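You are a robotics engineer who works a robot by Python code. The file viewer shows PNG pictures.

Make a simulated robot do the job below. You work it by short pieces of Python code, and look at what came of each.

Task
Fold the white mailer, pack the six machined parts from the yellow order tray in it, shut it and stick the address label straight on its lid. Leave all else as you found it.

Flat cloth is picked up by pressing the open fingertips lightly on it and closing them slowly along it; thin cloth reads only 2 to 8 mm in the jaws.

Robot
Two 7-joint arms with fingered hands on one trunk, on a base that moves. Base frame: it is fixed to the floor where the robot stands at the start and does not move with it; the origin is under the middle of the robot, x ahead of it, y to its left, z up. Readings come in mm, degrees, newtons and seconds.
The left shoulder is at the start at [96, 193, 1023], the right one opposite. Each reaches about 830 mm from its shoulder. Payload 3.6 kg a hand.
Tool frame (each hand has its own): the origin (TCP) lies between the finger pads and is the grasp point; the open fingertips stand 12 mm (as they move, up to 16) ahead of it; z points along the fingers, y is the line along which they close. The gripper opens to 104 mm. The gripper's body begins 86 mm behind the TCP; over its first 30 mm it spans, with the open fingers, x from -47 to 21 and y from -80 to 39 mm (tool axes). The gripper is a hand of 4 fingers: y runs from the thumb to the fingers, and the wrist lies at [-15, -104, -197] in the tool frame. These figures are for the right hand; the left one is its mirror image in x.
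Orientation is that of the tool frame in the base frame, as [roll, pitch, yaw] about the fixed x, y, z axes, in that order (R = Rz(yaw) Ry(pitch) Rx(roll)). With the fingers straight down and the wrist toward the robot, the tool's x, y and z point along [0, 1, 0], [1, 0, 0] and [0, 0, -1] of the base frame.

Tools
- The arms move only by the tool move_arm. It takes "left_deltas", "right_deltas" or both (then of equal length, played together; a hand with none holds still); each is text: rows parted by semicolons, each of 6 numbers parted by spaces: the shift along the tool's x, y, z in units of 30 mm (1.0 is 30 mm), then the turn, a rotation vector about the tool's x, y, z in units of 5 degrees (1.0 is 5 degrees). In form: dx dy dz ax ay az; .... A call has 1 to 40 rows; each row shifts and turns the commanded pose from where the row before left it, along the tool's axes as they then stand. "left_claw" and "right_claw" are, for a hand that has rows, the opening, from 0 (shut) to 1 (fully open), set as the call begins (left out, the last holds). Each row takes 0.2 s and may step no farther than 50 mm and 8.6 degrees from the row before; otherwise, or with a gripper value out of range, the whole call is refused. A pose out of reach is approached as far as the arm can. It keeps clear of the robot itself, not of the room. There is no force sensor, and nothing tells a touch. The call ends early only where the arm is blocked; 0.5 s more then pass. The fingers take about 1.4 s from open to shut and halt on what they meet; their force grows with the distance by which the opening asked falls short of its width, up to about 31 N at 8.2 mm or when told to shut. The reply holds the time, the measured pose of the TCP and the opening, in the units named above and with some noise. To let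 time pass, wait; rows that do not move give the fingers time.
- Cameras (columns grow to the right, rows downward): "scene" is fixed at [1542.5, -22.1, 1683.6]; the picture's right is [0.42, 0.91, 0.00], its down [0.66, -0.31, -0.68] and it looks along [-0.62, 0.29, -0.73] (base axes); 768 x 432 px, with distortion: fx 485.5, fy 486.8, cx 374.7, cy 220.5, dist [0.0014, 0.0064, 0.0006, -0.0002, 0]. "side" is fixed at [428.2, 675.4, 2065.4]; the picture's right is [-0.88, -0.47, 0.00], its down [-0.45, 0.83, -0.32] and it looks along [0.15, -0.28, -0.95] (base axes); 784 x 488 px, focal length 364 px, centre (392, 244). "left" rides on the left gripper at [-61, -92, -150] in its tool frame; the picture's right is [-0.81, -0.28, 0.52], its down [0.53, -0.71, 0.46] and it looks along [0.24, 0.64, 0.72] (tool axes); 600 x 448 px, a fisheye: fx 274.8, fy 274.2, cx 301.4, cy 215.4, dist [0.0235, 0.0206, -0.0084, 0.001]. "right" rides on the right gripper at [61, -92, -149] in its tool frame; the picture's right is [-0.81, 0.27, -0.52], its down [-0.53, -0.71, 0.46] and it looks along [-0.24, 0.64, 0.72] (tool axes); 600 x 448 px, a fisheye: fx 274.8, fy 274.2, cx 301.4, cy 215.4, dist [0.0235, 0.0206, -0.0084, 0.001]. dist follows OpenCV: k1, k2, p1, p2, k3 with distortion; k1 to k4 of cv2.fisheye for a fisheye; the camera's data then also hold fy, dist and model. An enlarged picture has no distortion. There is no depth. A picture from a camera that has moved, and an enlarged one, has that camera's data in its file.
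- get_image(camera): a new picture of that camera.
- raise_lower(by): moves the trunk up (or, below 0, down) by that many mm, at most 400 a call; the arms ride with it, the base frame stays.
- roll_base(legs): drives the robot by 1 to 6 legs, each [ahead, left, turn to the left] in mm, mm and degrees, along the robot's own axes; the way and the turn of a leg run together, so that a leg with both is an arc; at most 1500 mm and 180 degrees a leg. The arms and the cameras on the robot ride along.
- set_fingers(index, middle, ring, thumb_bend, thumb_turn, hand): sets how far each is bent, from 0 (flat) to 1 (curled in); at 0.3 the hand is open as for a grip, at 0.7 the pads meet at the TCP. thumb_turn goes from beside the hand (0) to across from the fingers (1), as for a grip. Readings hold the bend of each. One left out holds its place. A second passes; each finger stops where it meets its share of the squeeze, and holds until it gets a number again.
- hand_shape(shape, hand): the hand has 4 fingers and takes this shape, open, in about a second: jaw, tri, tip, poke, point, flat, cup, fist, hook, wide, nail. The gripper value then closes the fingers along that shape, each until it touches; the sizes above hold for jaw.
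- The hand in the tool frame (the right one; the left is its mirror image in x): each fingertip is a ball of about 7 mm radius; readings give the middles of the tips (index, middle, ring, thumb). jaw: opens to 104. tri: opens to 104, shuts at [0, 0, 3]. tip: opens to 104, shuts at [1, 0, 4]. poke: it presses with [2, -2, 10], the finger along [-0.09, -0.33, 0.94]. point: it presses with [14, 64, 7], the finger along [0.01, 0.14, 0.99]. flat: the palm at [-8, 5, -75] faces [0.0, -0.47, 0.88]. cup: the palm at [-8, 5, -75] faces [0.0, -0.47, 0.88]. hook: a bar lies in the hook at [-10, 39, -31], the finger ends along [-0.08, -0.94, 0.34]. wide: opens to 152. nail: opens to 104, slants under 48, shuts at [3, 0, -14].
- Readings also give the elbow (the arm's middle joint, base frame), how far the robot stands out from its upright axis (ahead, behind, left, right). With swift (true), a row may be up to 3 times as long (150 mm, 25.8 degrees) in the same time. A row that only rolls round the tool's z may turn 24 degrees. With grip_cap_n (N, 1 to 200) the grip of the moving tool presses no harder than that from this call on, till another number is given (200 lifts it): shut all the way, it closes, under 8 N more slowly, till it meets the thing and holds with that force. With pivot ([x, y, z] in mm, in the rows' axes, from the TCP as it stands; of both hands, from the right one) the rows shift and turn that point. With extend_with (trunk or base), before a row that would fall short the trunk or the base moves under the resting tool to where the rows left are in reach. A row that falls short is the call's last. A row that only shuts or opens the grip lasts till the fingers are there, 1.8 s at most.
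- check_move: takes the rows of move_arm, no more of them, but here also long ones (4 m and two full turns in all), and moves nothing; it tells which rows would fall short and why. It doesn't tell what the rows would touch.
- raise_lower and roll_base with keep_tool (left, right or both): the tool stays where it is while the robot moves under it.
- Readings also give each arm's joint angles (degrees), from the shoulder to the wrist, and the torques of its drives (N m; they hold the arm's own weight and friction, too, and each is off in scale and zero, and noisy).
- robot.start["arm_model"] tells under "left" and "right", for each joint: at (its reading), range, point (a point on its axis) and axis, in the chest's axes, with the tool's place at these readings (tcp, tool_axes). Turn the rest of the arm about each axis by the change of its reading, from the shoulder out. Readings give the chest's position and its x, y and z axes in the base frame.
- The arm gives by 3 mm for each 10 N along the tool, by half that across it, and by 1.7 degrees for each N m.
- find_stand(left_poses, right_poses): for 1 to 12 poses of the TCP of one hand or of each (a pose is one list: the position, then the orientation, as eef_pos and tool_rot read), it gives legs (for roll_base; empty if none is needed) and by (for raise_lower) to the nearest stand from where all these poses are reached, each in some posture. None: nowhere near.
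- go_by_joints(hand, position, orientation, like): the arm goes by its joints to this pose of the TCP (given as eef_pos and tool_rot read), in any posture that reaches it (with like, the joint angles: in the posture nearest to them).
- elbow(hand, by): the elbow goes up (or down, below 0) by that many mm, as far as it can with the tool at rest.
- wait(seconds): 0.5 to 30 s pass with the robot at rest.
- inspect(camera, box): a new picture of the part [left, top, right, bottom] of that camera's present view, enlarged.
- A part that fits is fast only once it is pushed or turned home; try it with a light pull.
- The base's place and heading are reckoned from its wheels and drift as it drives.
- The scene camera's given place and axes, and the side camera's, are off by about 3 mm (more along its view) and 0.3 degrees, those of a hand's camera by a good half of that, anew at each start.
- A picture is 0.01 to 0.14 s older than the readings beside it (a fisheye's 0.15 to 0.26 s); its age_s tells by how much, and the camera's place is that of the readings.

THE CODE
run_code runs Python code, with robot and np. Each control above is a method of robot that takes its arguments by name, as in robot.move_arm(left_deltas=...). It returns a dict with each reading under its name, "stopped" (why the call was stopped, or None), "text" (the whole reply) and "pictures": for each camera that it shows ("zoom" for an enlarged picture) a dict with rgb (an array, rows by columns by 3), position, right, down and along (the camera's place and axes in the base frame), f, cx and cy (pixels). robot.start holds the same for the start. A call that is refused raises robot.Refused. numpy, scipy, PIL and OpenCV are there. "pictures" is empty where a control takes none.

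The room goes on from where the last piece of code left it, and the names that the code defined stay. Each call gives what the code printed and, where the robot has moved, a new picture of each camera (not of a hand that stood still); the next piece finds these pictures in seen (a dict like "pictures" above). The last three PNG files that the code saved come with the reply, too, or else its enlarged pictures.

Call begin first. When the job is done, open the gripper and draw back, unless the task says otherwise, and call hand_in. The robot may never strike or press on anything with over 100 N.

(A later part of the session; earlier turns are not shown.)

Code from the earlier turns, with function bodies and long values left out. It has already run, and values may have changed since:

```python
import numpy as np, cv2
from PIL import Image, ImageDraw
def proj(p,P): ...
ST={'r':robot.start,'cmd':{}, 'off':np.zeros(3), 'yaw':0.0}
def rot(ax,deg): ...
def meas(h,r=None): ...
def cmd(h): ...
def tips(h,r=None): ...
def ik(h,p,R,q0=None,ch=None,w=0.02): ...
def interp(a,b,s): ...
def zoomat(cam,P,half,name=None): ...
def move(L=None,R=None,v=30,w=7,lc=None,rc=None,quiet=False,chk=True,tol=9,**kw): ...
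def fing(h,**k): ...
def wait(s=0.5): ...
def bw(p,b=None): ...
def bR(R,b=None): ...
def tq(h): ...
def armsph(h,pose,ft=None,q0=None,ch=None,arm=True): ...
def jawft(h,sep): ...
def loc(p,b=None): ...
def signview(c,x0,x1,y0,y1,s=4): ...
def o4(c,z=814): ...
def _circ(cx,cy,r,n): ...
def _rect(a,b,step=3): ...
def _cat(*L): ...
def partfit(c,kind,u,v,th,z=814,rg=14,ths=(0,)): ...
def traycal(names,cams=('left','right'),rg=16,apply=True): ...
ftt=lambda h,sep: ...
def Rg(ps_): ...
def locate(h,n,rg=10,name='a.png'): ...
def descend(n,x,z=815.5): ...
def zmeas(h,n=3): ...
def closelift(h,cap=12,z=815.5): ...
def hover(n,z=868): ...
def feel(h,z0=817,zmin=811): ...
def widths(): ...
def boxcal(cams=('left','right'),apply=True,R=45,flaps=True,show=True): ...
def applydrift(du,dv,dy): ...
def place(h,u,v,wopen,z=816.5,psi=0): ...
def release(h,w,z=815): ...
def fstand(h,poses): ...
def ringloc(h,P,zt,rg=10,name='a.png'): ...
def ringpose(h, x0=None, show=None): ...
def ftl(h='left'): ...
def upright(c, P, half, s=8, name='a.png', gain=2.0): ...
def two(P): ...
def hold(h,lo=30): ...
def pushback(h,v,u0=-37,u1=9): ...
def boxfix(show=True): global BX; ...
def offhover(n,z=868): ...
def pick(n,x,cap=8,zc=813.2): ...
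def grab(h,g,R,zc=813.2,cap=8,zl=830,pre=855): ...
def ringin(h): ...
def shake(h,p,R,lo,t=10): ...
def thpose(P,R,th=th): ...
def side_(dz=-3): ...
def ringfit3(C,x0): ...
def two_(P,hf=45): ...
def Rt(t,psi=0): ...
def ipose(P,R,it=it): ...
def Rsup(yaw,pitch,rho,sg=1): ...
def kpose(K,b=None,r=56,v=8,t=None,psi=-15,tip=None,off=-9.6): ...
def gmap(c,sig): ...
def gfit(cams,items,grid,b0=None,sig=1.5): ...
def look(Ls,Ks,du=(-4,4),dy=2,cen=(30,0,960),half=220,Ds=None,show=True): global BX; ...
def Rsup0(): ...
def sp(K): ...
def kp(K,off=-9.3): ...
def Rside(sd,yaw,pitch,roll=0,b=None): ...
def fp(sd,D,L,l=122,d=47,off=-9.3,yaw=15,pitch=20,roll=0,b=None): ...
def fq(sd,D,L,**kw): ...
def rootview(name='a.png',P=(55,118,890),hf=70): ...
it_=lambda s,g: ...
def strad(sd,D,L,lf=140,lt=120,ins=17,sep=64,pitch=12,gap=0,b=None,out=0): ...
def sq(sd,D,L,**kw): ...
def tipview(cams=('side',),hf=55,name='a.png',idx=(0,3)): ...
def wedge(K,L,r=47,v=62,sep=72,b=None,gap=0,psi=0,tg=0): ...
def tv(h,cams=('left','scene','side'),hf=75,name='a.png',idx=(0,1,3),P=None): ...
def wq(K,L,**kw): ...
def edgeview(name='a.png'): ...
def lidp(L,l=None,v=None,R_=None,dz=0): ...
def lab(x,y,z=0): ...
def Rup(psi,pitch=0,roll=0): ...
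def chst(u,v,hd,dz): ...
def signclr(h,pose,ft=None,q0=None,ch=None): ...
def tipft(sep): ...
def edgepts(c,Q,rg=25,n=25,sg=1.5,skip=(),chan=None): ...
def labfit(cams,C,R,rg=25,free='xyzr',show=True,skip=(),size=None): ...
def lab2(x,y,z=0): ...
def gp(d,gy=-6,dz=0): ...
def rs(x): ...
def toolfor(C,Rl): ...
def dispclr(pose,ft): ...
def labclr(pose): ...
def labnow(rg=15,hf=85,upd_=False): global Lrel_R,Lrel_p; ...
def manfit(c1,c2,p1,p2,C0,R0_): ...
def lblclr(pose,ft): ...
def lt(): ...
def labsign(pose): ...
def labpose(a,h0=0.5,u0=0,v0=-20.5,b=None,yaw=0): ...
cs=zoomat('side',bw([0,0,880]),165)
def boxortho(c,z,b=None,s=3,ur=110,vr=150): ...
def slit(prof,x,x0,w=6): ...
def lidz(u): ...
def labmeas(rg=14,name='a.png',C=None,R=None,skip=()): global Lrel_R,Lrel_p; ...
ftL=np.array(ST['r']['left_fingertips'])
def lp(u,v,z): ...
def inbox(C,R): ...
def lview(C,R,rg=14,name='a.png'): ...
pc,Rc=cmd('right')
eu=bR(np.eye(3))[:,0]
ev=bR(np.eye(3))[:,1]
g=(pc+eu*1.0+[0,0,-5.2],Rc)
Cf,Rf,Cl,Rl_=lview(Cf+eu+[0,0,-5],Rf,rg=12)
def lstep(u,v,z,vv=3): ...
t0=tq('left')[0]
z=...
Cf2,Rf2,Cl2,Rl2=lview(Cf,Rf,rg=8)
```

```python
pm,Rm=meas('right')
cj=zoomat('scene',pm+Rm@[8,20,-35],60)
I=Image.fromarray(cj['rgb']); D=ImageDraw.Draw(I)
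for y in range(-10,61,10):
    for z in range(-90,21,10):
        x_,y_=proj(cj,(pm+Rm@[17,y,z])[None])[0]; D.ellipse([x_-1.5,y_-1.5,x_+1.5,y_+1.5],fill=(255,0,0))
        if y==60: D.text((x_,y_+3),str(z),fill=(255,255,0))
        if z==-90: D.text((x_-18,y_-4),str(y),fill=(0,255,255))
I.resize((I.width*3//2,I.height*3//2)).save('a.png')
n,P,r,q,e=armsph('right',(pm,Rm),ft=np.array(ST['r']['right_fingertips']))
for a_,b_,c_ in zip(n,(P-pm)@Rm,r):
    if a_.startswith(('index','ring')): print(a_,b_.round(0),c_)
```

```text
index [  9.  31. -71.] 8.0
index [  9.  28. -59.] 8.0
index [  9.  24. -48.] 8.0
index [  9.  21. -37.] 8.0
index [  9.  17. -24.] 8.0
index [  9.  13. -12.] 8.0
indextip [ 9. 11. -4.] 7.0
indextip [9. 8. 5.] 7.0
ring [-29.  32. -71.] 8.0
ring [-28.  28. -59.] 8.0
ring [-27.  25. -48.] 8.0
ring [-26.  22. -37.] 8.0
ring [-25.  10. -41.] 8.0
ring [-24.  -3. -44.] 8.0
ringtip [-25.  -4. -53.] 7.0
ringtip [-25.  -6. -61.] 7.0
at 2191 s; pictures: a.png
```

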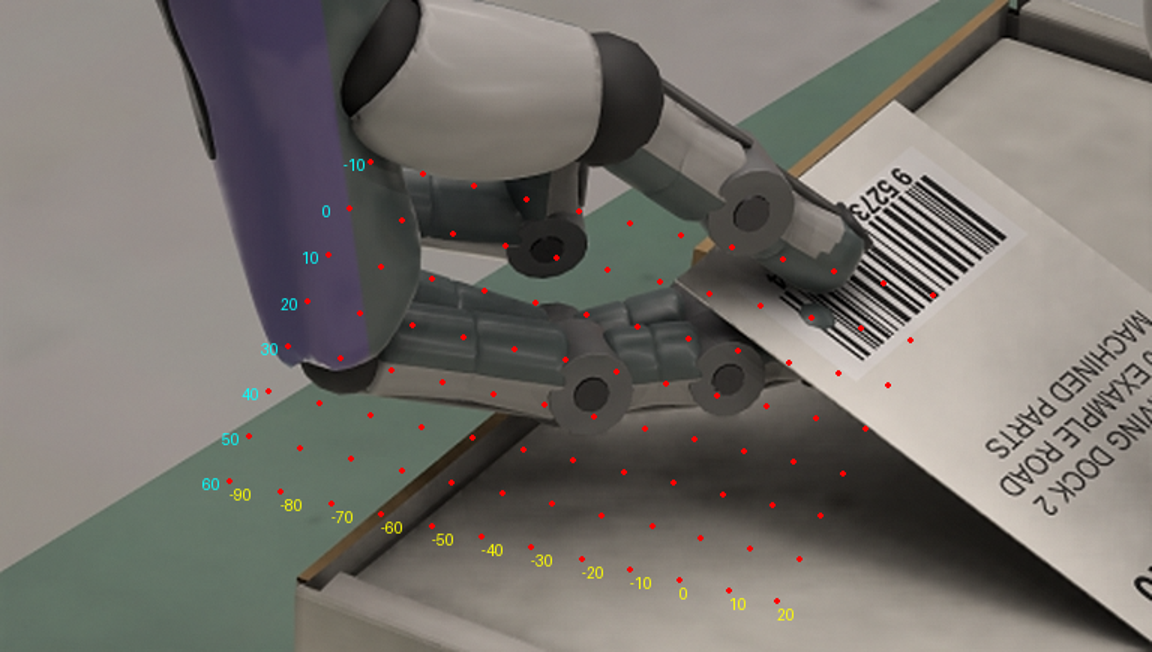

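```python
def chain(pts,rs,n=4):
    P=[];r=[]
    for a,b,ra,rb in zip(pts,pts[1:],rs,rs[1:]):
        for s in np.linspace(0,1,n+1): P.append(np.array(a)*(1-s)+np.array(b)*s); r.append(ra*(1-s)+rb*s)
    return np.array(P),np.array(r)
FS=[chain([(8.9,7.9,4.7),(10,16,-9.5),(11,26,-33),(12,33,-79)],[7.5,9,9.5,10]),chain([(-9.2,4.4,2.5),(-9,17,-9),(-9,32,-31),(-9,38,-78)],[7.5,9,9.5,10]),chain([(-27,22,-33),(-28,34,-77)],[9.5,10])]
FP=np.vstack([f[0] for f in FS]); FR=np.concatenate([f[1] for f in FS]); FN=sum([[n+str(i) for i in range(len(f[1]))] for n,f in zip('imr',FS)],[])
def fclr(pose):
    X=loc(pose[0]+FP@pose[1].T)
    d1=np.where(X[:,0]>-83,X[:,2]-lidz(X[:,0])-0.6,99)-FR
    d2=np.hypot(np.maximum(np.abs(X[:,0]+86.3)-1.5,0),np.maximum(X[:,2]-882.3,0))-FR
    return round(d1.min(),1),FN[d1.argmin()],round(d2.min(),1),FN[d2.argmin()]
print('earlier contact',fclr((np.array([-61.8,47.5,912.9]),toolfor(*labpose(14.6))[1])))
pm,Rm=meas('right'); pc,Rc=cmd('right'); print('now',fclr((pm,Rm)))
TM=np.array([-9.2,4.4,2.5]); TI=np.array([8.9,7.9,4.7]); M0=loc(pm+Rm@TM); print('middle',M0.round(1),'index',loc(pm+Rm@TI).round(1))
def labang(pose):
    out=[]
    for T_ in (TM,TI):
        X=loc(pose[0]+pose[1]@T_); du,dz=56.1-X[0],X[2]-883.0; dd=np.hypot(du,dz); 
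        if np.sqrt(dd*dd-36)<=113: a=np.arctan2(dz,du)+np.arcsin(6/dd)
        elif dd<119: a=np.arctan2(dz,du)+np.arccos((113**2+dd*dd-36)/(2*113*dd))
        else: a=-.03
        out+=[round(np.degrees(a),1),round(113-np.sqrt(dd*dd-36),1)]
    return out
def hp(th,u,z):
    R=rot(ev,th)@Rm; return bw([u,M0[1],z])-R@TM,R
print(labang((pm,Rm)))
for th in (15,20,25,30):
    for z in (899,896,893):
        ps=hp(th,-48,z); q,e=ik('right',*ps,q0=np.array(ST['r']['right_joint angles'])); print(th,z,fclr(ps),fclr(hp(th,-65,z)),fclr(hp(th,-82,z)),labang(ps),q.round(0),round(e,1))
```

```text
earlier contact (np.float64(2.2), 'm9', np.float64(0.8), 'm11')
now (np.float64(12.1), 'm9', np.float64(11.5), 'm9')
middle [-43.9 -29.6 915.5] index [-31.4 -42.  909.6]
[np.float64(21.3), np.float64(8.0), np.float64(20.7), np.float64(21.7)]
15 899 (np.float64(1.1), 'i4', np.float64(1.5), 'm9') (np.float64(1.7), 'i4', np.float64(1.6), 'i9') (np.float64(2.4), 'i3', np.float64(-0.9), 'i4') [np.float64(12.0), np.float64(7.8), np.float64(8.0), np.float64(19.4)] [103.  42. -74. 103. -90.  73.   9.] 0.0
15 896 (np.float64(-1.9), 'i4', np.float64(-1.3), 'm9') (np.float64(-1.3), 'i4', np.float64(-1.4), 'i9') (np.float64(-0.6), 'i3', np.float64(-3.8), 'i4') [np.float64(10.4), np.float64(8.3), np.float64(6.2), np.float64(19.6)] [102.  42. -74. 102. -90.  73.   9.] 0.0
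15 893 (np.float64(-4.9), 'i4', np.float64(-4.0), 'm9') (np.float64(-4.3), 'i4', np.float64(-4.4), 'i9') (np.float64(-3.6), 'i3', np.float64(-6.5), 'i4') [np.float64(8.8), np.float64(8.6), np.float64(4.3), np.float64(19.6)] [102.  42. -74. 102. -90.  72.   9.] 0.0
20 899 (np.float64(1.3), 'i4', np.float64(4.3), 'm9') (np.float64(1.8), 'i4', np.float64(3.1), 'i8') (np.float64(2.3), 'i3', np.float64(-0.9), 'i4') [np.float64(12.0), np.float64(7.8), np.float64(7.4), np.float64(18.6)] [104.  40. -73.  98. -86.  77.   9.] 0.0
20 896 (np.float64(-1.7), 'i4', np.float64(1.4), 'm9') (np.float64(-1.2), 'i4', np.float64(0.3), 'i9') (np.float64(-0.7), 'i3', np.float64(-3.9), 'i4') [np.float64(10.4), np.float64(8.3), np.float64(5.6), np.float64(18.8)] [103.  40. -73.  98. -86.  77.   8.] 0.0
20 893 (np.float64(-4.7), 'i4', np.float64(-1.5), 'm9') (np.float64(-4.2), 'i4', np.float64(-2.7), 'i9') (np.float64(-3.7), 'i3', np.float64(-6.8), 'i4') [np.float64(8.8), np.float64(8.6), np.float64(3.8), np.float64(18.8)] [103.  40. -74.  98. -86.  77.   8.] 0.0
25 899 (np.float64(0.5), 'i0', np.float64(7.3), 'm9') (np.float64(1.0), 'i0', np.float64(4.2), 'i8') (np.float64(1.6), 'i0', np.float64(-0.8), 'i4') [np.float64(12.0), np.float64(7.8), np.float64(6.8), np.float64(17.8)] [104.  38. -73.  93. -82.  81.   8.] 0.0
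25 896 (np.float64(-2.5), 'i0', np.float64(4.3), 'm9') (np.float64(-2.0), 'i0', np.float64(1.4), 'i8') (np.float64(-1.4), 'i0', np.float64(-3.8), 'i4') [np.float64(10.4), np.float64(8.3), np.float64(5.0), np.float64(17.9)] [104.  37. -73.  93. -83.  81.   8.] 0.0
25 893 (np.float64(-5.5), 'i0', np.float64(1.4), 'm9') (np.float64(-5.0), 'i0', np.float64(-1.3), 'i8') (np.float64(-4.4), 'i0', np.float64(-6.8), 'i4') [np.float64(8.8), np.float64(8.6), np.float64(3.2), np.float64(17.9)] [104.  37. -73.  93. -83.  81.   8.] 0.0
30 899 (np.float64(-0.2), 'i0', np.float64(10.2), 'm9') (np.float64(0.3), 'i0', np.float64(5.5), 'i8') (np.float64(0.9), 'i0', np.float64(-0.6), 'i3') [np.float64(12.0), np.float64(7.8), np.float64(6.3), np.float64(16.9)] [105.  35. -73.  88. -79.  86.   7.] 0.0
30 896 (np.float64(-3.2), 'i0', np.float64(7.3), 'm9') (np.float64(-2.7), 'i0', np.float64(2.6), 'i8') (np.float64(-2.1), 'i0', np.float64(-3.5), 'i4') [np.float64(10.4), np.float64(8.3), np.float64(4.6), np.float64(17.0)] [105.  35. -73.  88. -80.  86.   7.] 0.0
30 893 (np.float64(-6.2), 'i0', np.float64(4.3), 'm9') (np.float64(-5.7), 'i0', np.float64(-0.2), 'i8') (np.float64(-5.1), 'i0', np.float64(-6.5), 'i4') [np.float64(8.8), np.float64(8.6), np.float64(2.8), np.float64(17.0)] [104.  35. -73.  88. -80.  85.   7.] 0.0
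at 2191 s; pictures: none, as the robot has not moved
```

```python
for ps in (hp(20,-48,901.5),hp(20,-76,901.5)):
    n1,P1,r1,_,_=armsph('right',ps,ft=jawft('right',40)); n2,P2,r2,_,_=armsph('left',meas('left'),ft=ftL)
    d=np.linalg.norm(P1[:,None]-P2[None],axis=2)-r1[:,None]-r2[None]; i,j=np.unravel_index(d.argmin(),d.shape); print(round(d.min()),n1[i],n2[j])
fing('right',thumb_bend=.64); print(ST['r']['right_fingertips'],ST['r']['right_bend'])
fing('right',thumb_bend=.55); print(ST['r']['right_fingertips'],ST['r']['right_bend'],tq('left'))
Cf2,Rf2,Cl2,Rl2=lview(Cf2,Rf2,rg=10)
Image.fromarray(zoomat('scene',bw([-10,-30,890]),85)['rgb']).save('c.png')
```

```text
52 thumbtip thumb
74 thumbtip thumb
[[9.1, 7.8, 5.6], [-9.2, 4.4, 2.5], [-24.8, -5.9, -61.4], [0.3, -12.8, 3.6]] [0.67, 0.71, 0.99, 0.67, 1.0]
[[9.1, 7.8, 5.6], [-9.1, 6.3, 3.9], [-24.8, -5.9, -61.4], [-2.8, -28.1, 3.4]] [0.67, 0.7, 0.99, 0.58, 1.0] [18.1  0.4  6.1  2.5 -0.1  0.5  0.1]
label [-19.   68.2 903.5] yaw 10.20 slope x -20.6 y 7.5 rms 1.47 [[11, 16, 24, 9]]
   far mid [ 57.4 -17.6 883.6] centre [  4.6 -20.  903.5] yaw(long) 2.60 yaw(edge) -0.24 tilt 20.6 roll 7.5 heights [ 5.9 -3.9 39.  48.8]
label [-20.6  68.8 901.6] yaw 5.15 slope x -20.7 y -4.4 rms 1.77 [[7, 25, 13, 9], [7, 4, 19, 6]]
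   far mid [ 55.8 -21.5 881.6] centre [  3.  -19.2 901.6] yaw(long) -2.45 yaw(edge) -0.78 tilt 20.7 roll -4.4 heights [-3.8  1.9 45.1 39.3]
at 2193 s; pictures: scene, right, side, c.png
```

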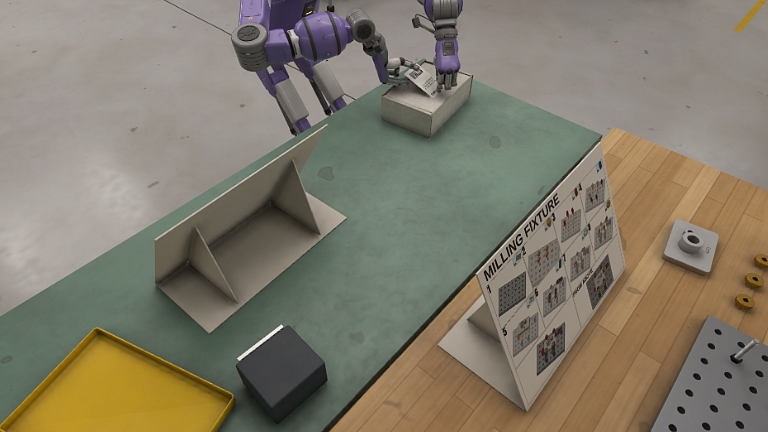

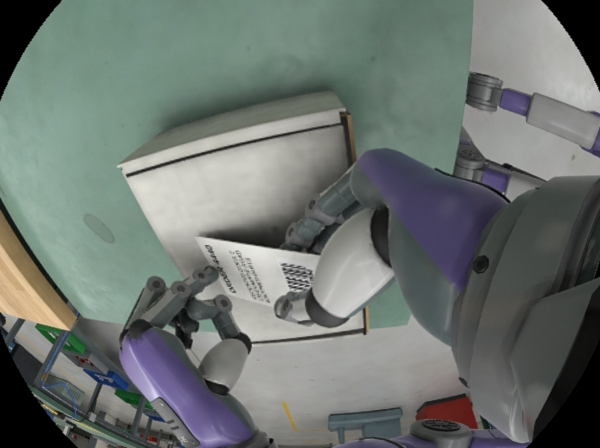

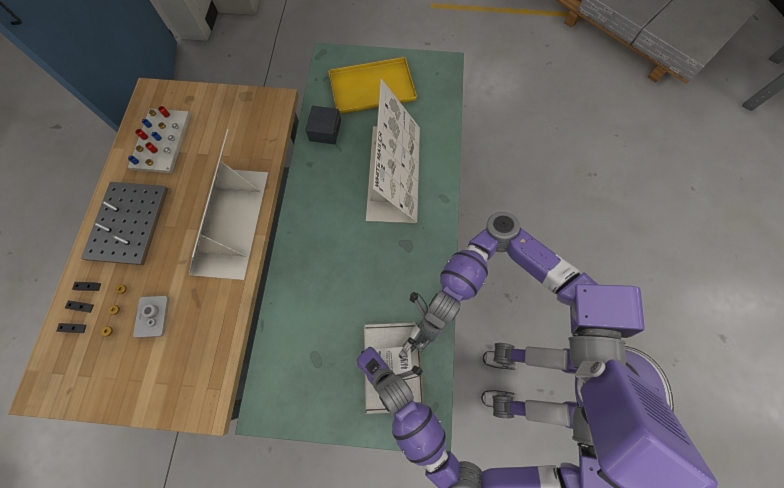

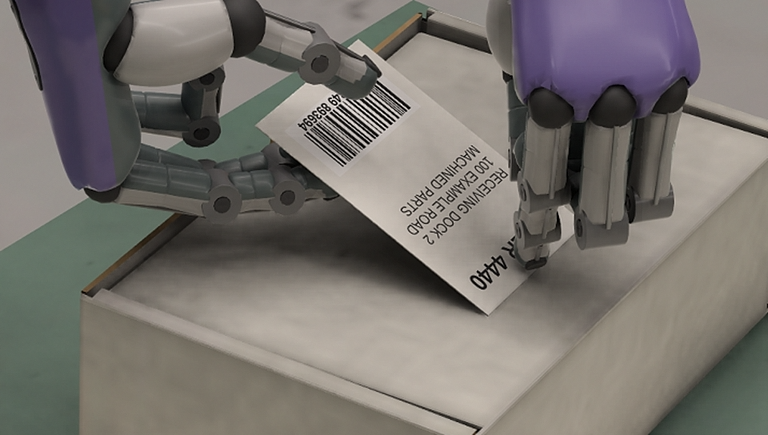

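```python
cl=zoomat('left',bw([0,-20,900]),95); cr=zoomat('right',bw([0,-20,900]),85); c1=zoomat('scene',bw([0,-20,900]),100); c2=zoomat('side',bw([0,-20,900]),115)
Image.fromarray(np.hstack([cl['rgb'],cr['rgb']])).save('a.png')
Image.fromarray(np.hstack([np.array(Image.fromarray(c['rgb']).resize((int(c['rgb'].shape[1]*480/c['rgb'].shape[0]),480))) for c in (c1,c2)])).save('b.png')
Image.fromarray(np.hstack([zoomat('right',bw([50,-20,890]),35)['rgb'],zoomat('left',bw([50,-20,890]),35)['rgb']])).save('c.png')
print(loc(tips('left')[0]),tq('left'))
```

```text
[ 48.  -19.6 892.1] [18.1  0.4  6.1  2.5 -0.1  0.5  0.1]
at 2193 s; pictures: a.png, b.png, c.png
```

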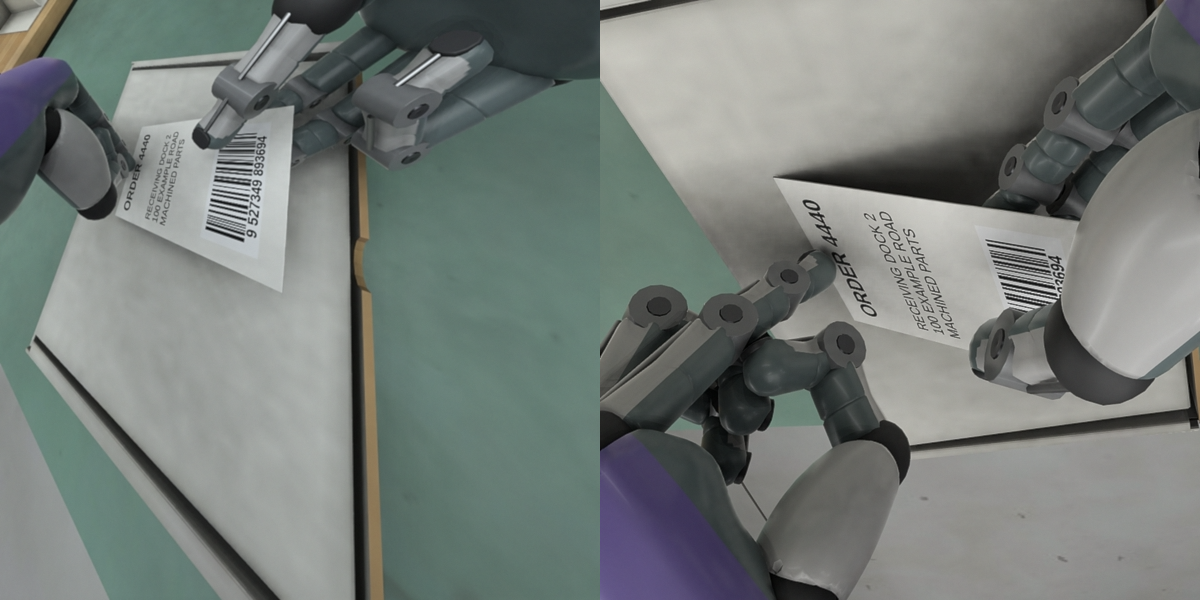

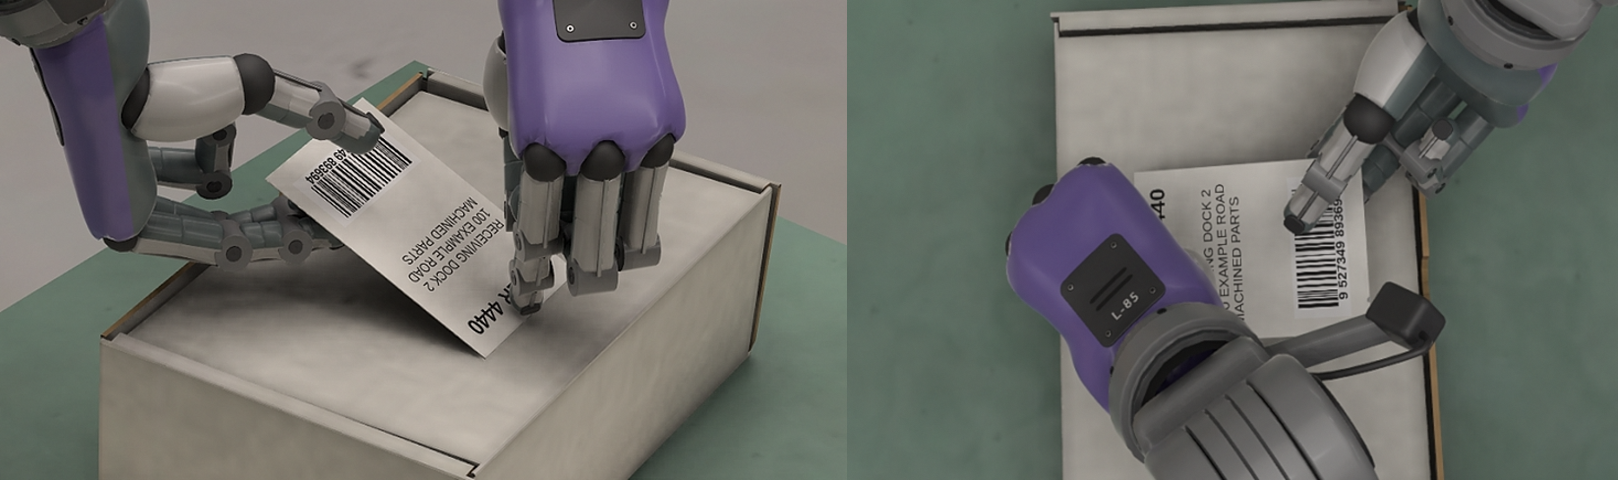

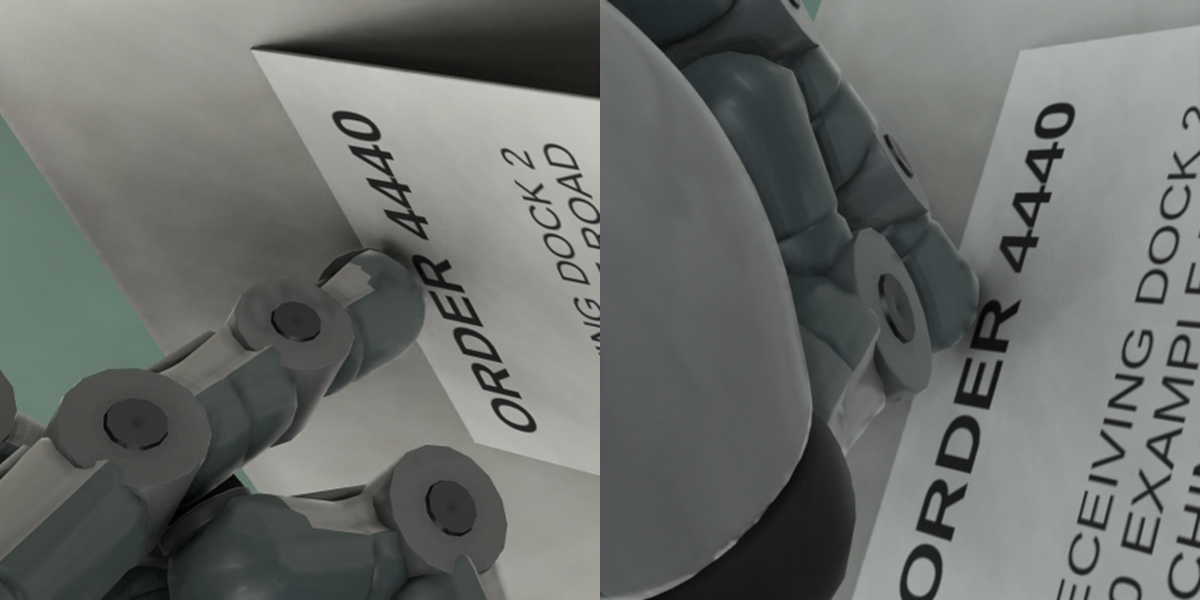

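```python
Cn,Rn=manfit(c1,c2,{1:(486,357),2:(266,179),3:(363,98)},{1:(1135,172)},Cf,Rf); inbox(Cn,Rn)
Cf2,Rf2,Cl2,Rl2=lview(Cn,Rn,rg=14,name='b.png')
cr=zoomat('right',Cf2,85); Cr,Rr_,im=labfit([cr],Cf2,Rf2,rg=10,free='xyzrt'); inbox(Cr,Rr_)
print('tips in label frame',[((t-Cf2)@Rf2+[56.5,0,0]).round(1) for t in tips('right')[[0,1,3]]],'left',((tips('left')[0]-[0,0,3]-Cf2)@Rf2-[56.5,0,0]).round(1))
cs2=zoomat('side',bw([0,0,880]),165); Image.fromarray(np.hstack([boxortho(cs,881)[0],boxortho(cs2,881)[0]])).save('c.png')
```

```text
[-1.5  0.1 -0.6 -0.3  0.2  0.1 -1.7  1. ]
   far mid [ 47.1 -15.4 882.7] centre [ -5.  -15.4 904.6] yaw(long) -0.05 yaw(edge) -0.16 tilt 22.8 roll 0.3 heights [ 0.6  0.2 47.1 47.4]
label [-28.5  70.1 907.9] yaw 7.06 slope x -23.0 y 1.0 rms 0.45 [[12, 15, 25, 25]]
   far mid [ 47.4 -17.4 885.8] centre [ -4.6 -16.9 907.9] yaw(long) -0.54 yaw(edge) -0.95 tilt 23.0 roll 1.0 heights [ 4.1  2.9 50.2 51.4]
label [-29.   70.9 905.2] yaw 7.58 slope x -22.6 y 0.6 rms 1.34 [[20, 25, 16, 18], [8, 23, 21, 11]]
   far mid [ 47.1 -16.  883.5] centre [ -5.  -16.  905.2] yaw(long) -0.02 yaw(edge) -0.25 tilt 22.6 roll 0.6 heights [ 1.5  0.8 47.3 48. ]
label [-27.2  69.6 906.7] yaw 8.56 slope x -24.8 y 1.0 rms 0.94 [[19, 25, 4, 11]]
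   far mid [ 47.8 -16.6 883. ] centre [ -3.4 -17.5 906.7] yaw(long) 0.96 yaw(edge) 0.50 tilt 24.8 roll 1.0 heights [ 1.3 -0.1 50.5 51.8]
tips in label frame [array([ 31.4, -25.6,  -5.5]), array([ 18. , -13.2,  -7. ]), array([ 19.4, -12.4,  27.9])] left [-1.3 -3.6  5.6]
at 2193 s; pictures: c.png
```

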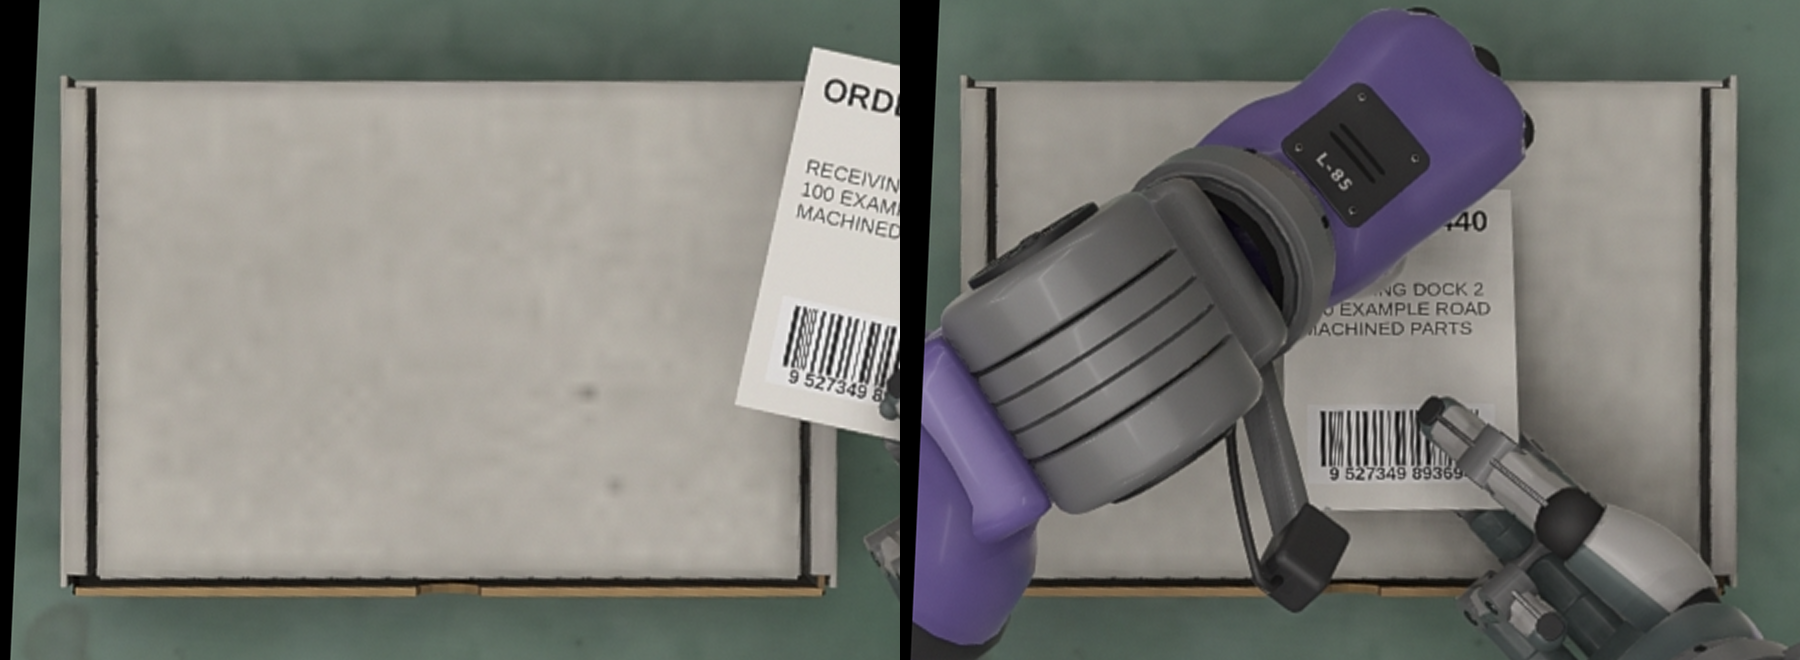

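```python
fing('right',thumb_bend=.66); print(ST['r']['right_fingertips'])
fing('right',thumb_bend=.74); print(ST['r']['right_fingertips'],ST['r']['right_bend'],ST['r']['left_fingertips'][0])
move(L=[lp(53,-22.5,897),lp(56,-22.5,925)],v=4); wait(.5)
Cf2,Rf2,Cl2,Rl2=lview(Cf2,Rf2,rg=20,name='b.png')
print('tips in label frame',[((t-Cf2)@Rf2+[56.5,0,0]).round(1) for t in tips('right')[[0,1,3]]])
Image.fromarray(zoomat('scene',bw([-10,-30,890]),85)['rgb']).save('c.png')
```

```text
[[9.1, 7.8, 5.6], [-9.1, 6.3, 3.9], [-24.8, -5.9, -61.4], [-0.8, -15.9, 3.4]]
[[9.2, 10.5, 5.1], [-9.4, 7.9, 4.2], [-24.8, -5.9, -61.4], [1.0, -3.4, 0.1]] [0.65, 0.69, 0.99, 0.72, 1.0] [-2.3, 0.3, 3.0]
left t=2198 p [ 33.2  76.1 929.7] err [0.6 1.5 1.8] 0.2deg w 0.0 q [101, 18, -58, 79, 58, -73, 11] elb [-219.  362. 1040.]
label [-27.5  67.  910.5] yaw 9.55 slope x -21.0 y 5.4 rms 1.77 [[10, 17, 24, 25]]
   far mid [ 48.6 -18.2 890.2] centre [ -4.1 -20.  910.5] yaw(long) 1.95 yaw(edge) -0.12 tilt 21.0 roll 5.4 heights [11.4  4.3 47.9 55. ]
label [-27.  69. 911.] yaw 10.30 slope x -10.7 y 8.7 rms 1.08 [[25, 25, 16, 21], [6, 23, 22, 13]]
   far mid [ 52.1 -15.5 900.5] centre [ -3.3 -18.1 911. ] yaw(long) 2.70 yaw(edge) 1.03 tilt 10.7 roll 8.7 heights [23.7 12.3 36.6 48.1]
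tips in label frame [array([ 28.4, -24.2,  -5.7]), array([ 16.5, -11.2,  -5.4]), array([ 21.3, -18. ,   6.4])]
at 2199 s; pictures: scene, right, left, side, c.png
```

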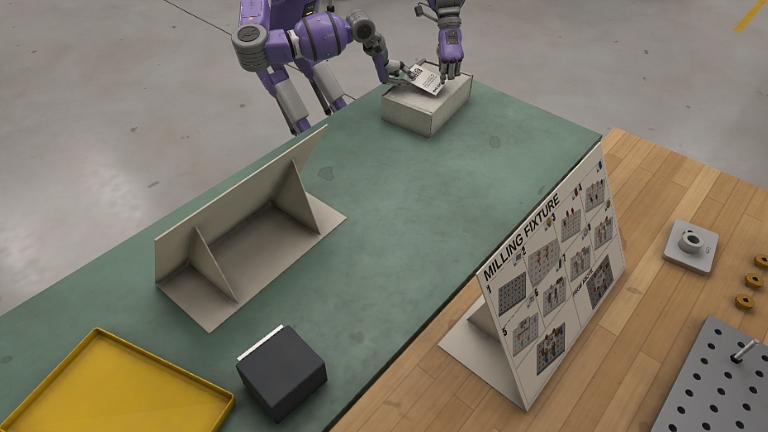

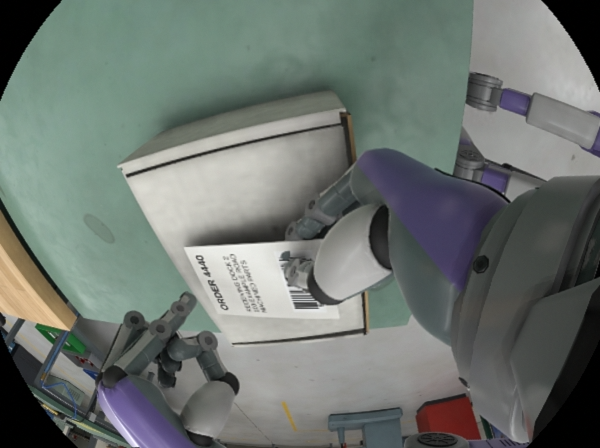

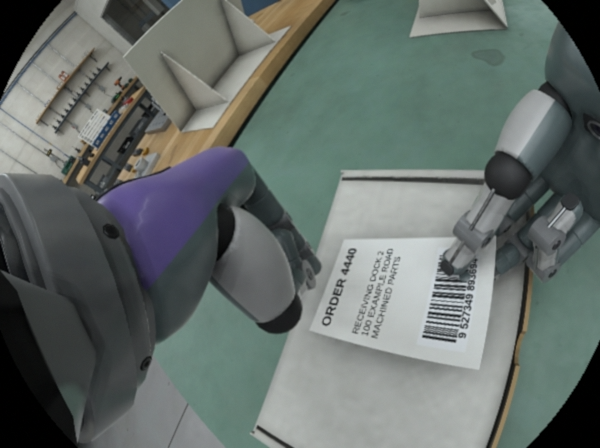

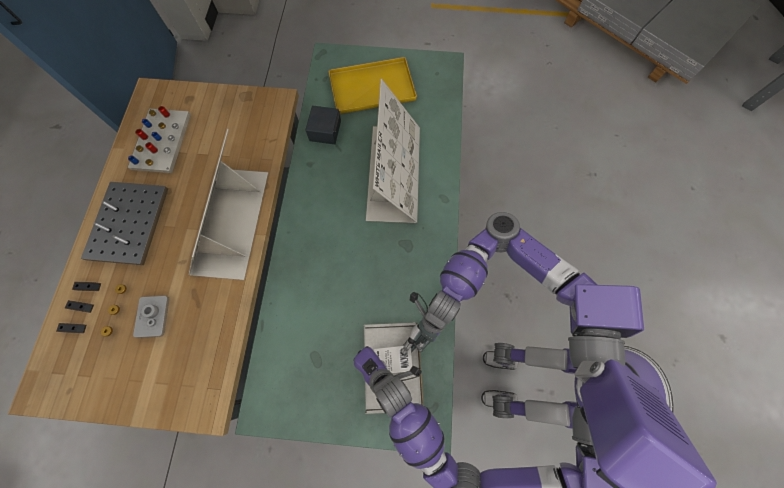

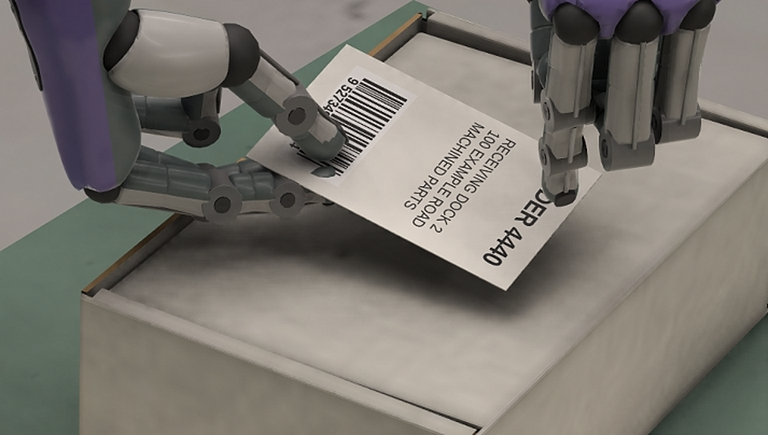

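```python
wait(2); Cf2,Rf2,Cl2,Rl2=lview(Cf2,Rf2,rg=10,name='b.png'); print(ST['r']['right_fingertips'])
pm,Rm=meas('right'); pc,Rc=cmd('right'); Lrel_p=(Cf2-pm)@Rm; Lrel_R=Rm.T@Rf2
FS=[chain([(9.2,10.5,5.1),(10,18,-9.5),(11,27,-33),(12,33,-79)],[7.5,9,9.5,10]),chain([(-9.4,7.9,4.2),(-9,19.5,-9),(-9,33.5,-31),(-9,38,-78)],[7.5,9,9.5,10]),chain([(-27,22,-33),(-28,34,-77)],[9.5,10])]
FP=np.vstack([f[0] for f in FS]); TM=np.array([-9.4,7.9,4.2]); TI=np.array([9.2,10.5,5.1])
for a in (10,11,12,13,14,16):
    ps=toolfor(*labpose(a)); q,e=ik('right',*ps,q0=np.array(ST['r']['right_joint angles'])); print(a,fclr(ps),loc(ps[0]+ps[1]@TM).round(1),loc(ps[0]+ps[1]@TI).round(1),q.round(0),round(e,1))
```

```text
label [-25.2  67.6 913.8] yaw 9.34 slope x -11.4 y 7.8 rms 0.40 [[25, 18, 24, 25]]
   far mid [ 53.6 -18.1 902.6] centre [ -1.7 -19.8 913.8] yaw(long) 1.74 yaw(edge) 0.15 tilt 11.4 roll 7.8 heights [25.2 15.  40.6 50.9]
label [-26.9  69.  911.1] yaw 10.24 slope x -10.8 y 8.8 rms 1.16 [[25, 25, 18, 22], [5, 23, 21, 13]]
   far mid [ 52.2 -15.6 900.5] centre [ -3.2 -18.2 911.1] yaw(long) 2.64 yaw(edge) 0.96 tilt 10.8 roll 8.8 heights [23.8 12.3 36.8 48.2]
[[9.2, 10.5, 5.1], [-8.3, 8.1, 3.7], [-24.8, -5.9, -61.4], [1.6, -1.8, -0.1]]
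10 (np.float64(-3.0), 'm9', np.float64(-0.8), 'm11') [-39.9 -30.4 894.4] [-27.8 -44.7 892.1] [ 103.   44.  -77.  114. -111.   69.   18.] 0.0
11 (np.float64(-0.7), 'm9', np.float64(1.4), 'm11') [-39.7 -30.4 896.1] [-27.7 -44.7 893.5] [ 103.   44.  -77.  113. -110.   69.   17.] 0.0
12 (np.float64(1.5), 'm9', np.float64(3.6), 'm11') [-39.4 -30.4 897.8] [-27.5 -44.7 895. ] [ 104.   44.  -77.  113. -108.   70.   17.] 0.0
13 (np.float64(3.7), 'm9', np.float64(5.9), 'm11') [-39.2 -30.4 899.4] [-27.3 -44.7 896.5] [ 105.   43.  -77.  112. -107.   71.   17.] 0.0
14 (np.float64(6.0), 'm9', np.float64(8.3), 'm11') [-38.9 -30.4 901.1] [-27.  -44.7 897.9] [ 105.   43.  -77.  111. -106.   72.   16.] 0.0
16 (np.float64(10.4), 'm9', np.float64(12.6), 'm9') [-38.2 -30.4 904.4] [-26.4 -44.7 900.8] [ 106.   42.  -77.  109. -103.   73.   15.] 0.0
at 2201 s; pictures: scene, side
```

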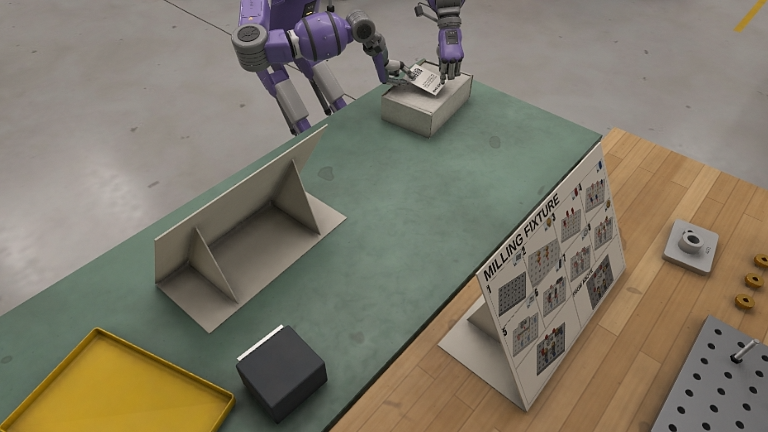

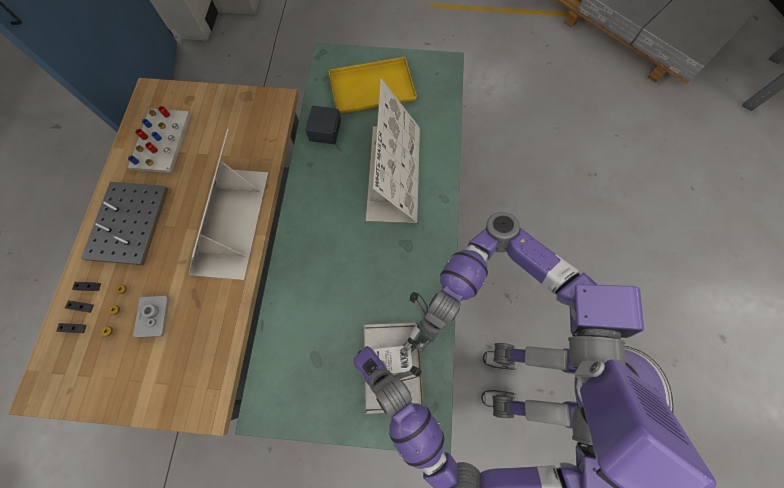

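```python
move(R=[toolfor(*labpose(13.5,h0=12)),toolfor(*labpose(13.5,h0=6))],v=3,w=2); wait(1)
pm,Rm=meas('right'); Cf2,Rf2,Cl2,Rl2=lview(pm+Rm@Lrel_p,Rm@Lrel_R,rg=14,name='b.png'); print(ST['r']['right_fingertips'],fclr((pm,Rm)))
```

```text
right t=2203 p [-57.1  46.6 915.1] err [-3.4  0.9  0.6] 0.3deg w 1.2 q [106, 44, -78, 112, -106, 71, 17] elb [-296. -291. 1072.]
label [-23.3  65.7 904. ] yaw 6.59 slope x -13.5 y -0.7 rms 0.36 [[25, 15, 25, 25]]
   far mid [ 54.9 -22.9 890.9] centre [ -0.1 -21.9 904. ] yaw(long) -1.01 yaw(edge) -0.84 tilt 13.5 roll -0.7 heights [ 7.8  8.7 38.3 37.4]
label [-25.   67.4 901.5] yaw 7.64 slope x -13.1 y 0.1 rms 1.36 [[25, 25, 16, 23], [8, 23, 20, 15]]
   far mid [ 53.5 -20.  888.7] centre [ -1.5 -20.  901.5] yaw(long) 0.04 yaw(edge) 0.00 tilt 13.1 roll 0.1 heights [ 6.3  6.1 35.  35.2]
[[9.2, 10.5, 5.1], [-8.3, 8.1, 3.7], [-24.8, -5.9, -61.4], [1.6, -1.8, -0.1]] (np.float64(11.2), 'm9', np.float64(10.9), 'm9')
at 2204 s; pictures: scene, right, side
```

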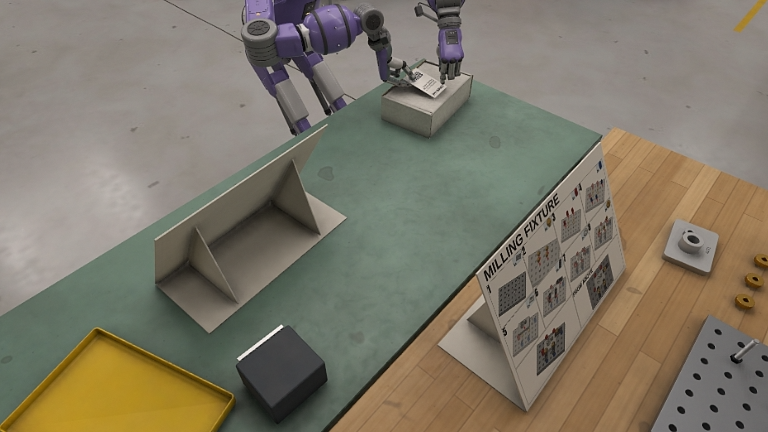

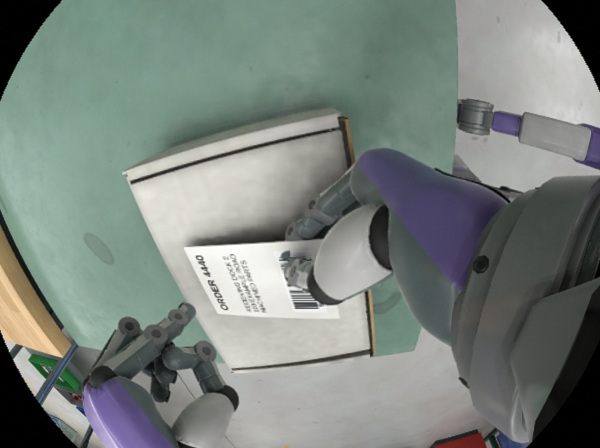

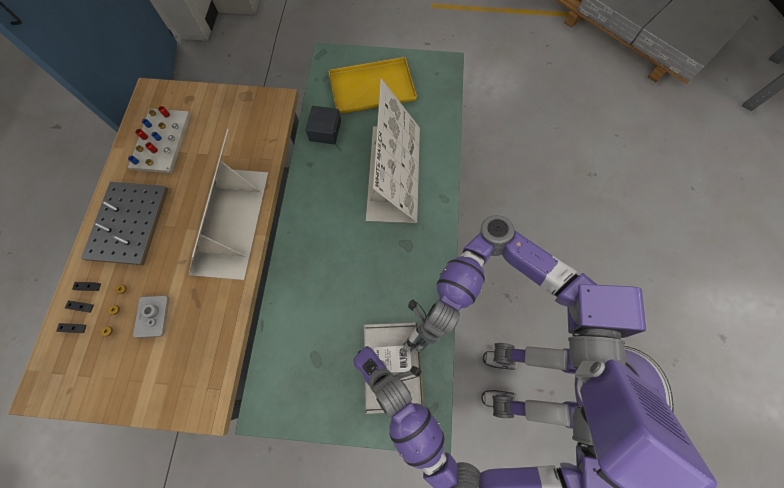

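```python
pc,Rc=cmd('right'); g=(pc+eu*3.0-ev*0.3+[0,0,-5.4],Rc)
move(R=[(pc+eu*3.0-ev*0.3+[0,0,-2.5],Rc),g],v=1.5); wait(.7); print(tq('right'),fclr(meas('right')))
Cf2,Rf2,Cl2,Rl2=lview(Cf2+eu*3+[0,0,-5.4],Rf2,rg=10,name='b.png')
Image.fromarray(zoomat('scene',bw([-10,-30,890]),85)['rgb']).save('c.png')
```

```text
right t=2205 p [-51.9  47.2 909.6] err [-1.3  1.4  0.5] 0.3deg w 1.2 q [105, 43, -78, 111, -106, 70, 16] elb [-296. -286. 1072.]
[15.8  2.3  9.3  0.4 -0.1 -0.4  0.1] (np.float64(5.1), 'm9', np.float64(8.0), 'm11')
label [-20.   66.8 898.9] yaw 6.63 slope x -13.5 y -0.6 rms 0.38 [[25, 17, 24, 25]]
   far mid [ 58.3 -22.1 885.7] centre [  3.3 -21.2 898.9] yaw(long) -0.97 yaw(edge) -0.81 tilt 13.5 roll -0.6 heights [ 2.6  3.5 33.1 32.2]
label [-22.2  68.3 896.7] yaw 8.24 slope x -14.1 y 0.3 rms 1.45 [[25, 25, 20, 24], [8, 23, 22, 16]]
   far mid [ 56.1 -18.9 883. ] centre [  1.4 -19.5 896.7] yaw(long) 0.64 yaw(edge) 0.56 tilt 14.1 roll 0.3 heights [ 0.6  0.2 31.  31.4]
at 2206 s; pictures: scene, right, side, c.png
```

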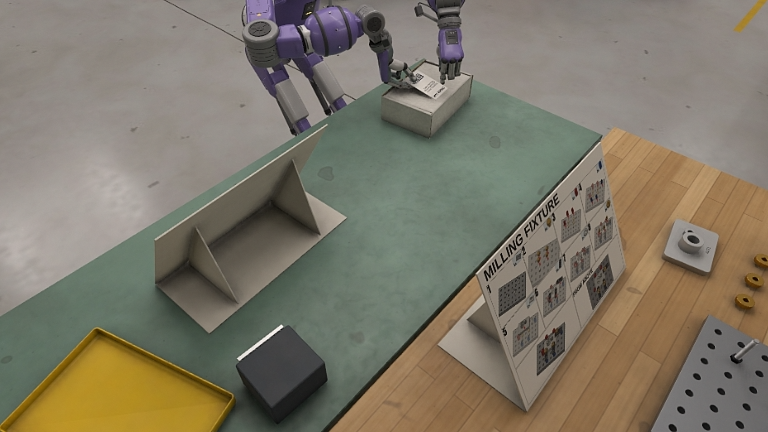

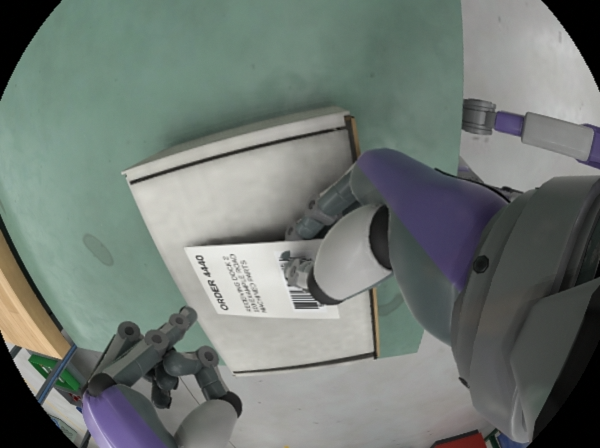

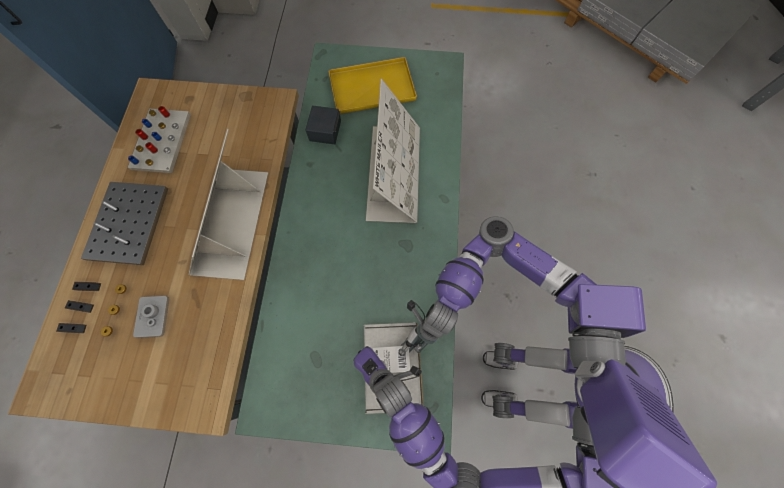

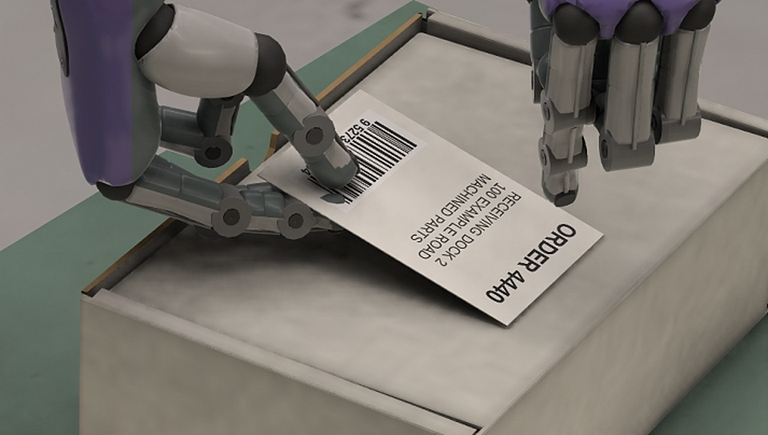

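```python
for tb in (.70,.66,.58):
    fing('right',thumb_bend=tb); print(ST['r']['right_fingertips'])
    cl=zoomat('left',Cf2,85); Cl2,Rl2,i1=labfit([cl],Cl2,Rl2,rg=16,free='xyzrt'); inbox(Cl2,Rl2)
Image.fromarray(i1).save('b.png')
Image.fromarray(zoomat('scene',bw([-10,-30,890]),85)['rgb']).save('c.png')
```

```text
[[9.2, 10.5, 5.1], [-8.3, 8.1, 3.7], [-24.8, -5.9, -61.4], [0.1, -10.0, 2.5]]
label [-18.7  67.7 899.4] yaw 7.08 slope x -14.5 y -0.6 rms 0.37 [[25, 16, 25, 25]]
   far mid [ 59.4 -21.  885.2] centre [  4.7 -20.5 899.4] yaw(long) -0.52 yaw(edge) -0.36 tilt 14.5 roll -0.6 heights [ 2.1  2.9 34.6 33.8]
[[9.2, 10.5, 5.1], [-8.3, 8.1, 3.7], [-24.8, -5.9, -61.4], [-0.7, -12.8, 3.3]]
label [-18.7  67.7 899.3] yaw 7.14 slope x -14.5 y -0.6 rms 0.29 [[25, 16, 25, 25]]
   far mid [ 59.4 -21.  885.2] centre [  4.7 -20.5 899.3] yaw(long) -0.46 yaw(edge) -0.30 tilt 14.5 roll -0.6 heights [ 2.1  2.9 34.4 33.6]
[[9.2, 10.5, 5.1], [-8.3, 8.1, 3.7], [-24.8, -5.9, -61.4], [-1.9, -25.7, 3.3]]
label [-18.8  67.7 899.6] yaw 7.22 slope x -14.6 y -0.5 rms 0.36 [[25, 14, 25, 25]]
   far mid [ 59.3 -20.9 885.3] centre [  4.6 -20.6 899.6] yaw(long) -0.38 yaw(edge) -0.24 tilt 14.6 roll -0.5 heights [ 2.2  2.9 34.8 34.1]
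at 2209 s; pictures: scene, right, side, b.png, c.png
```

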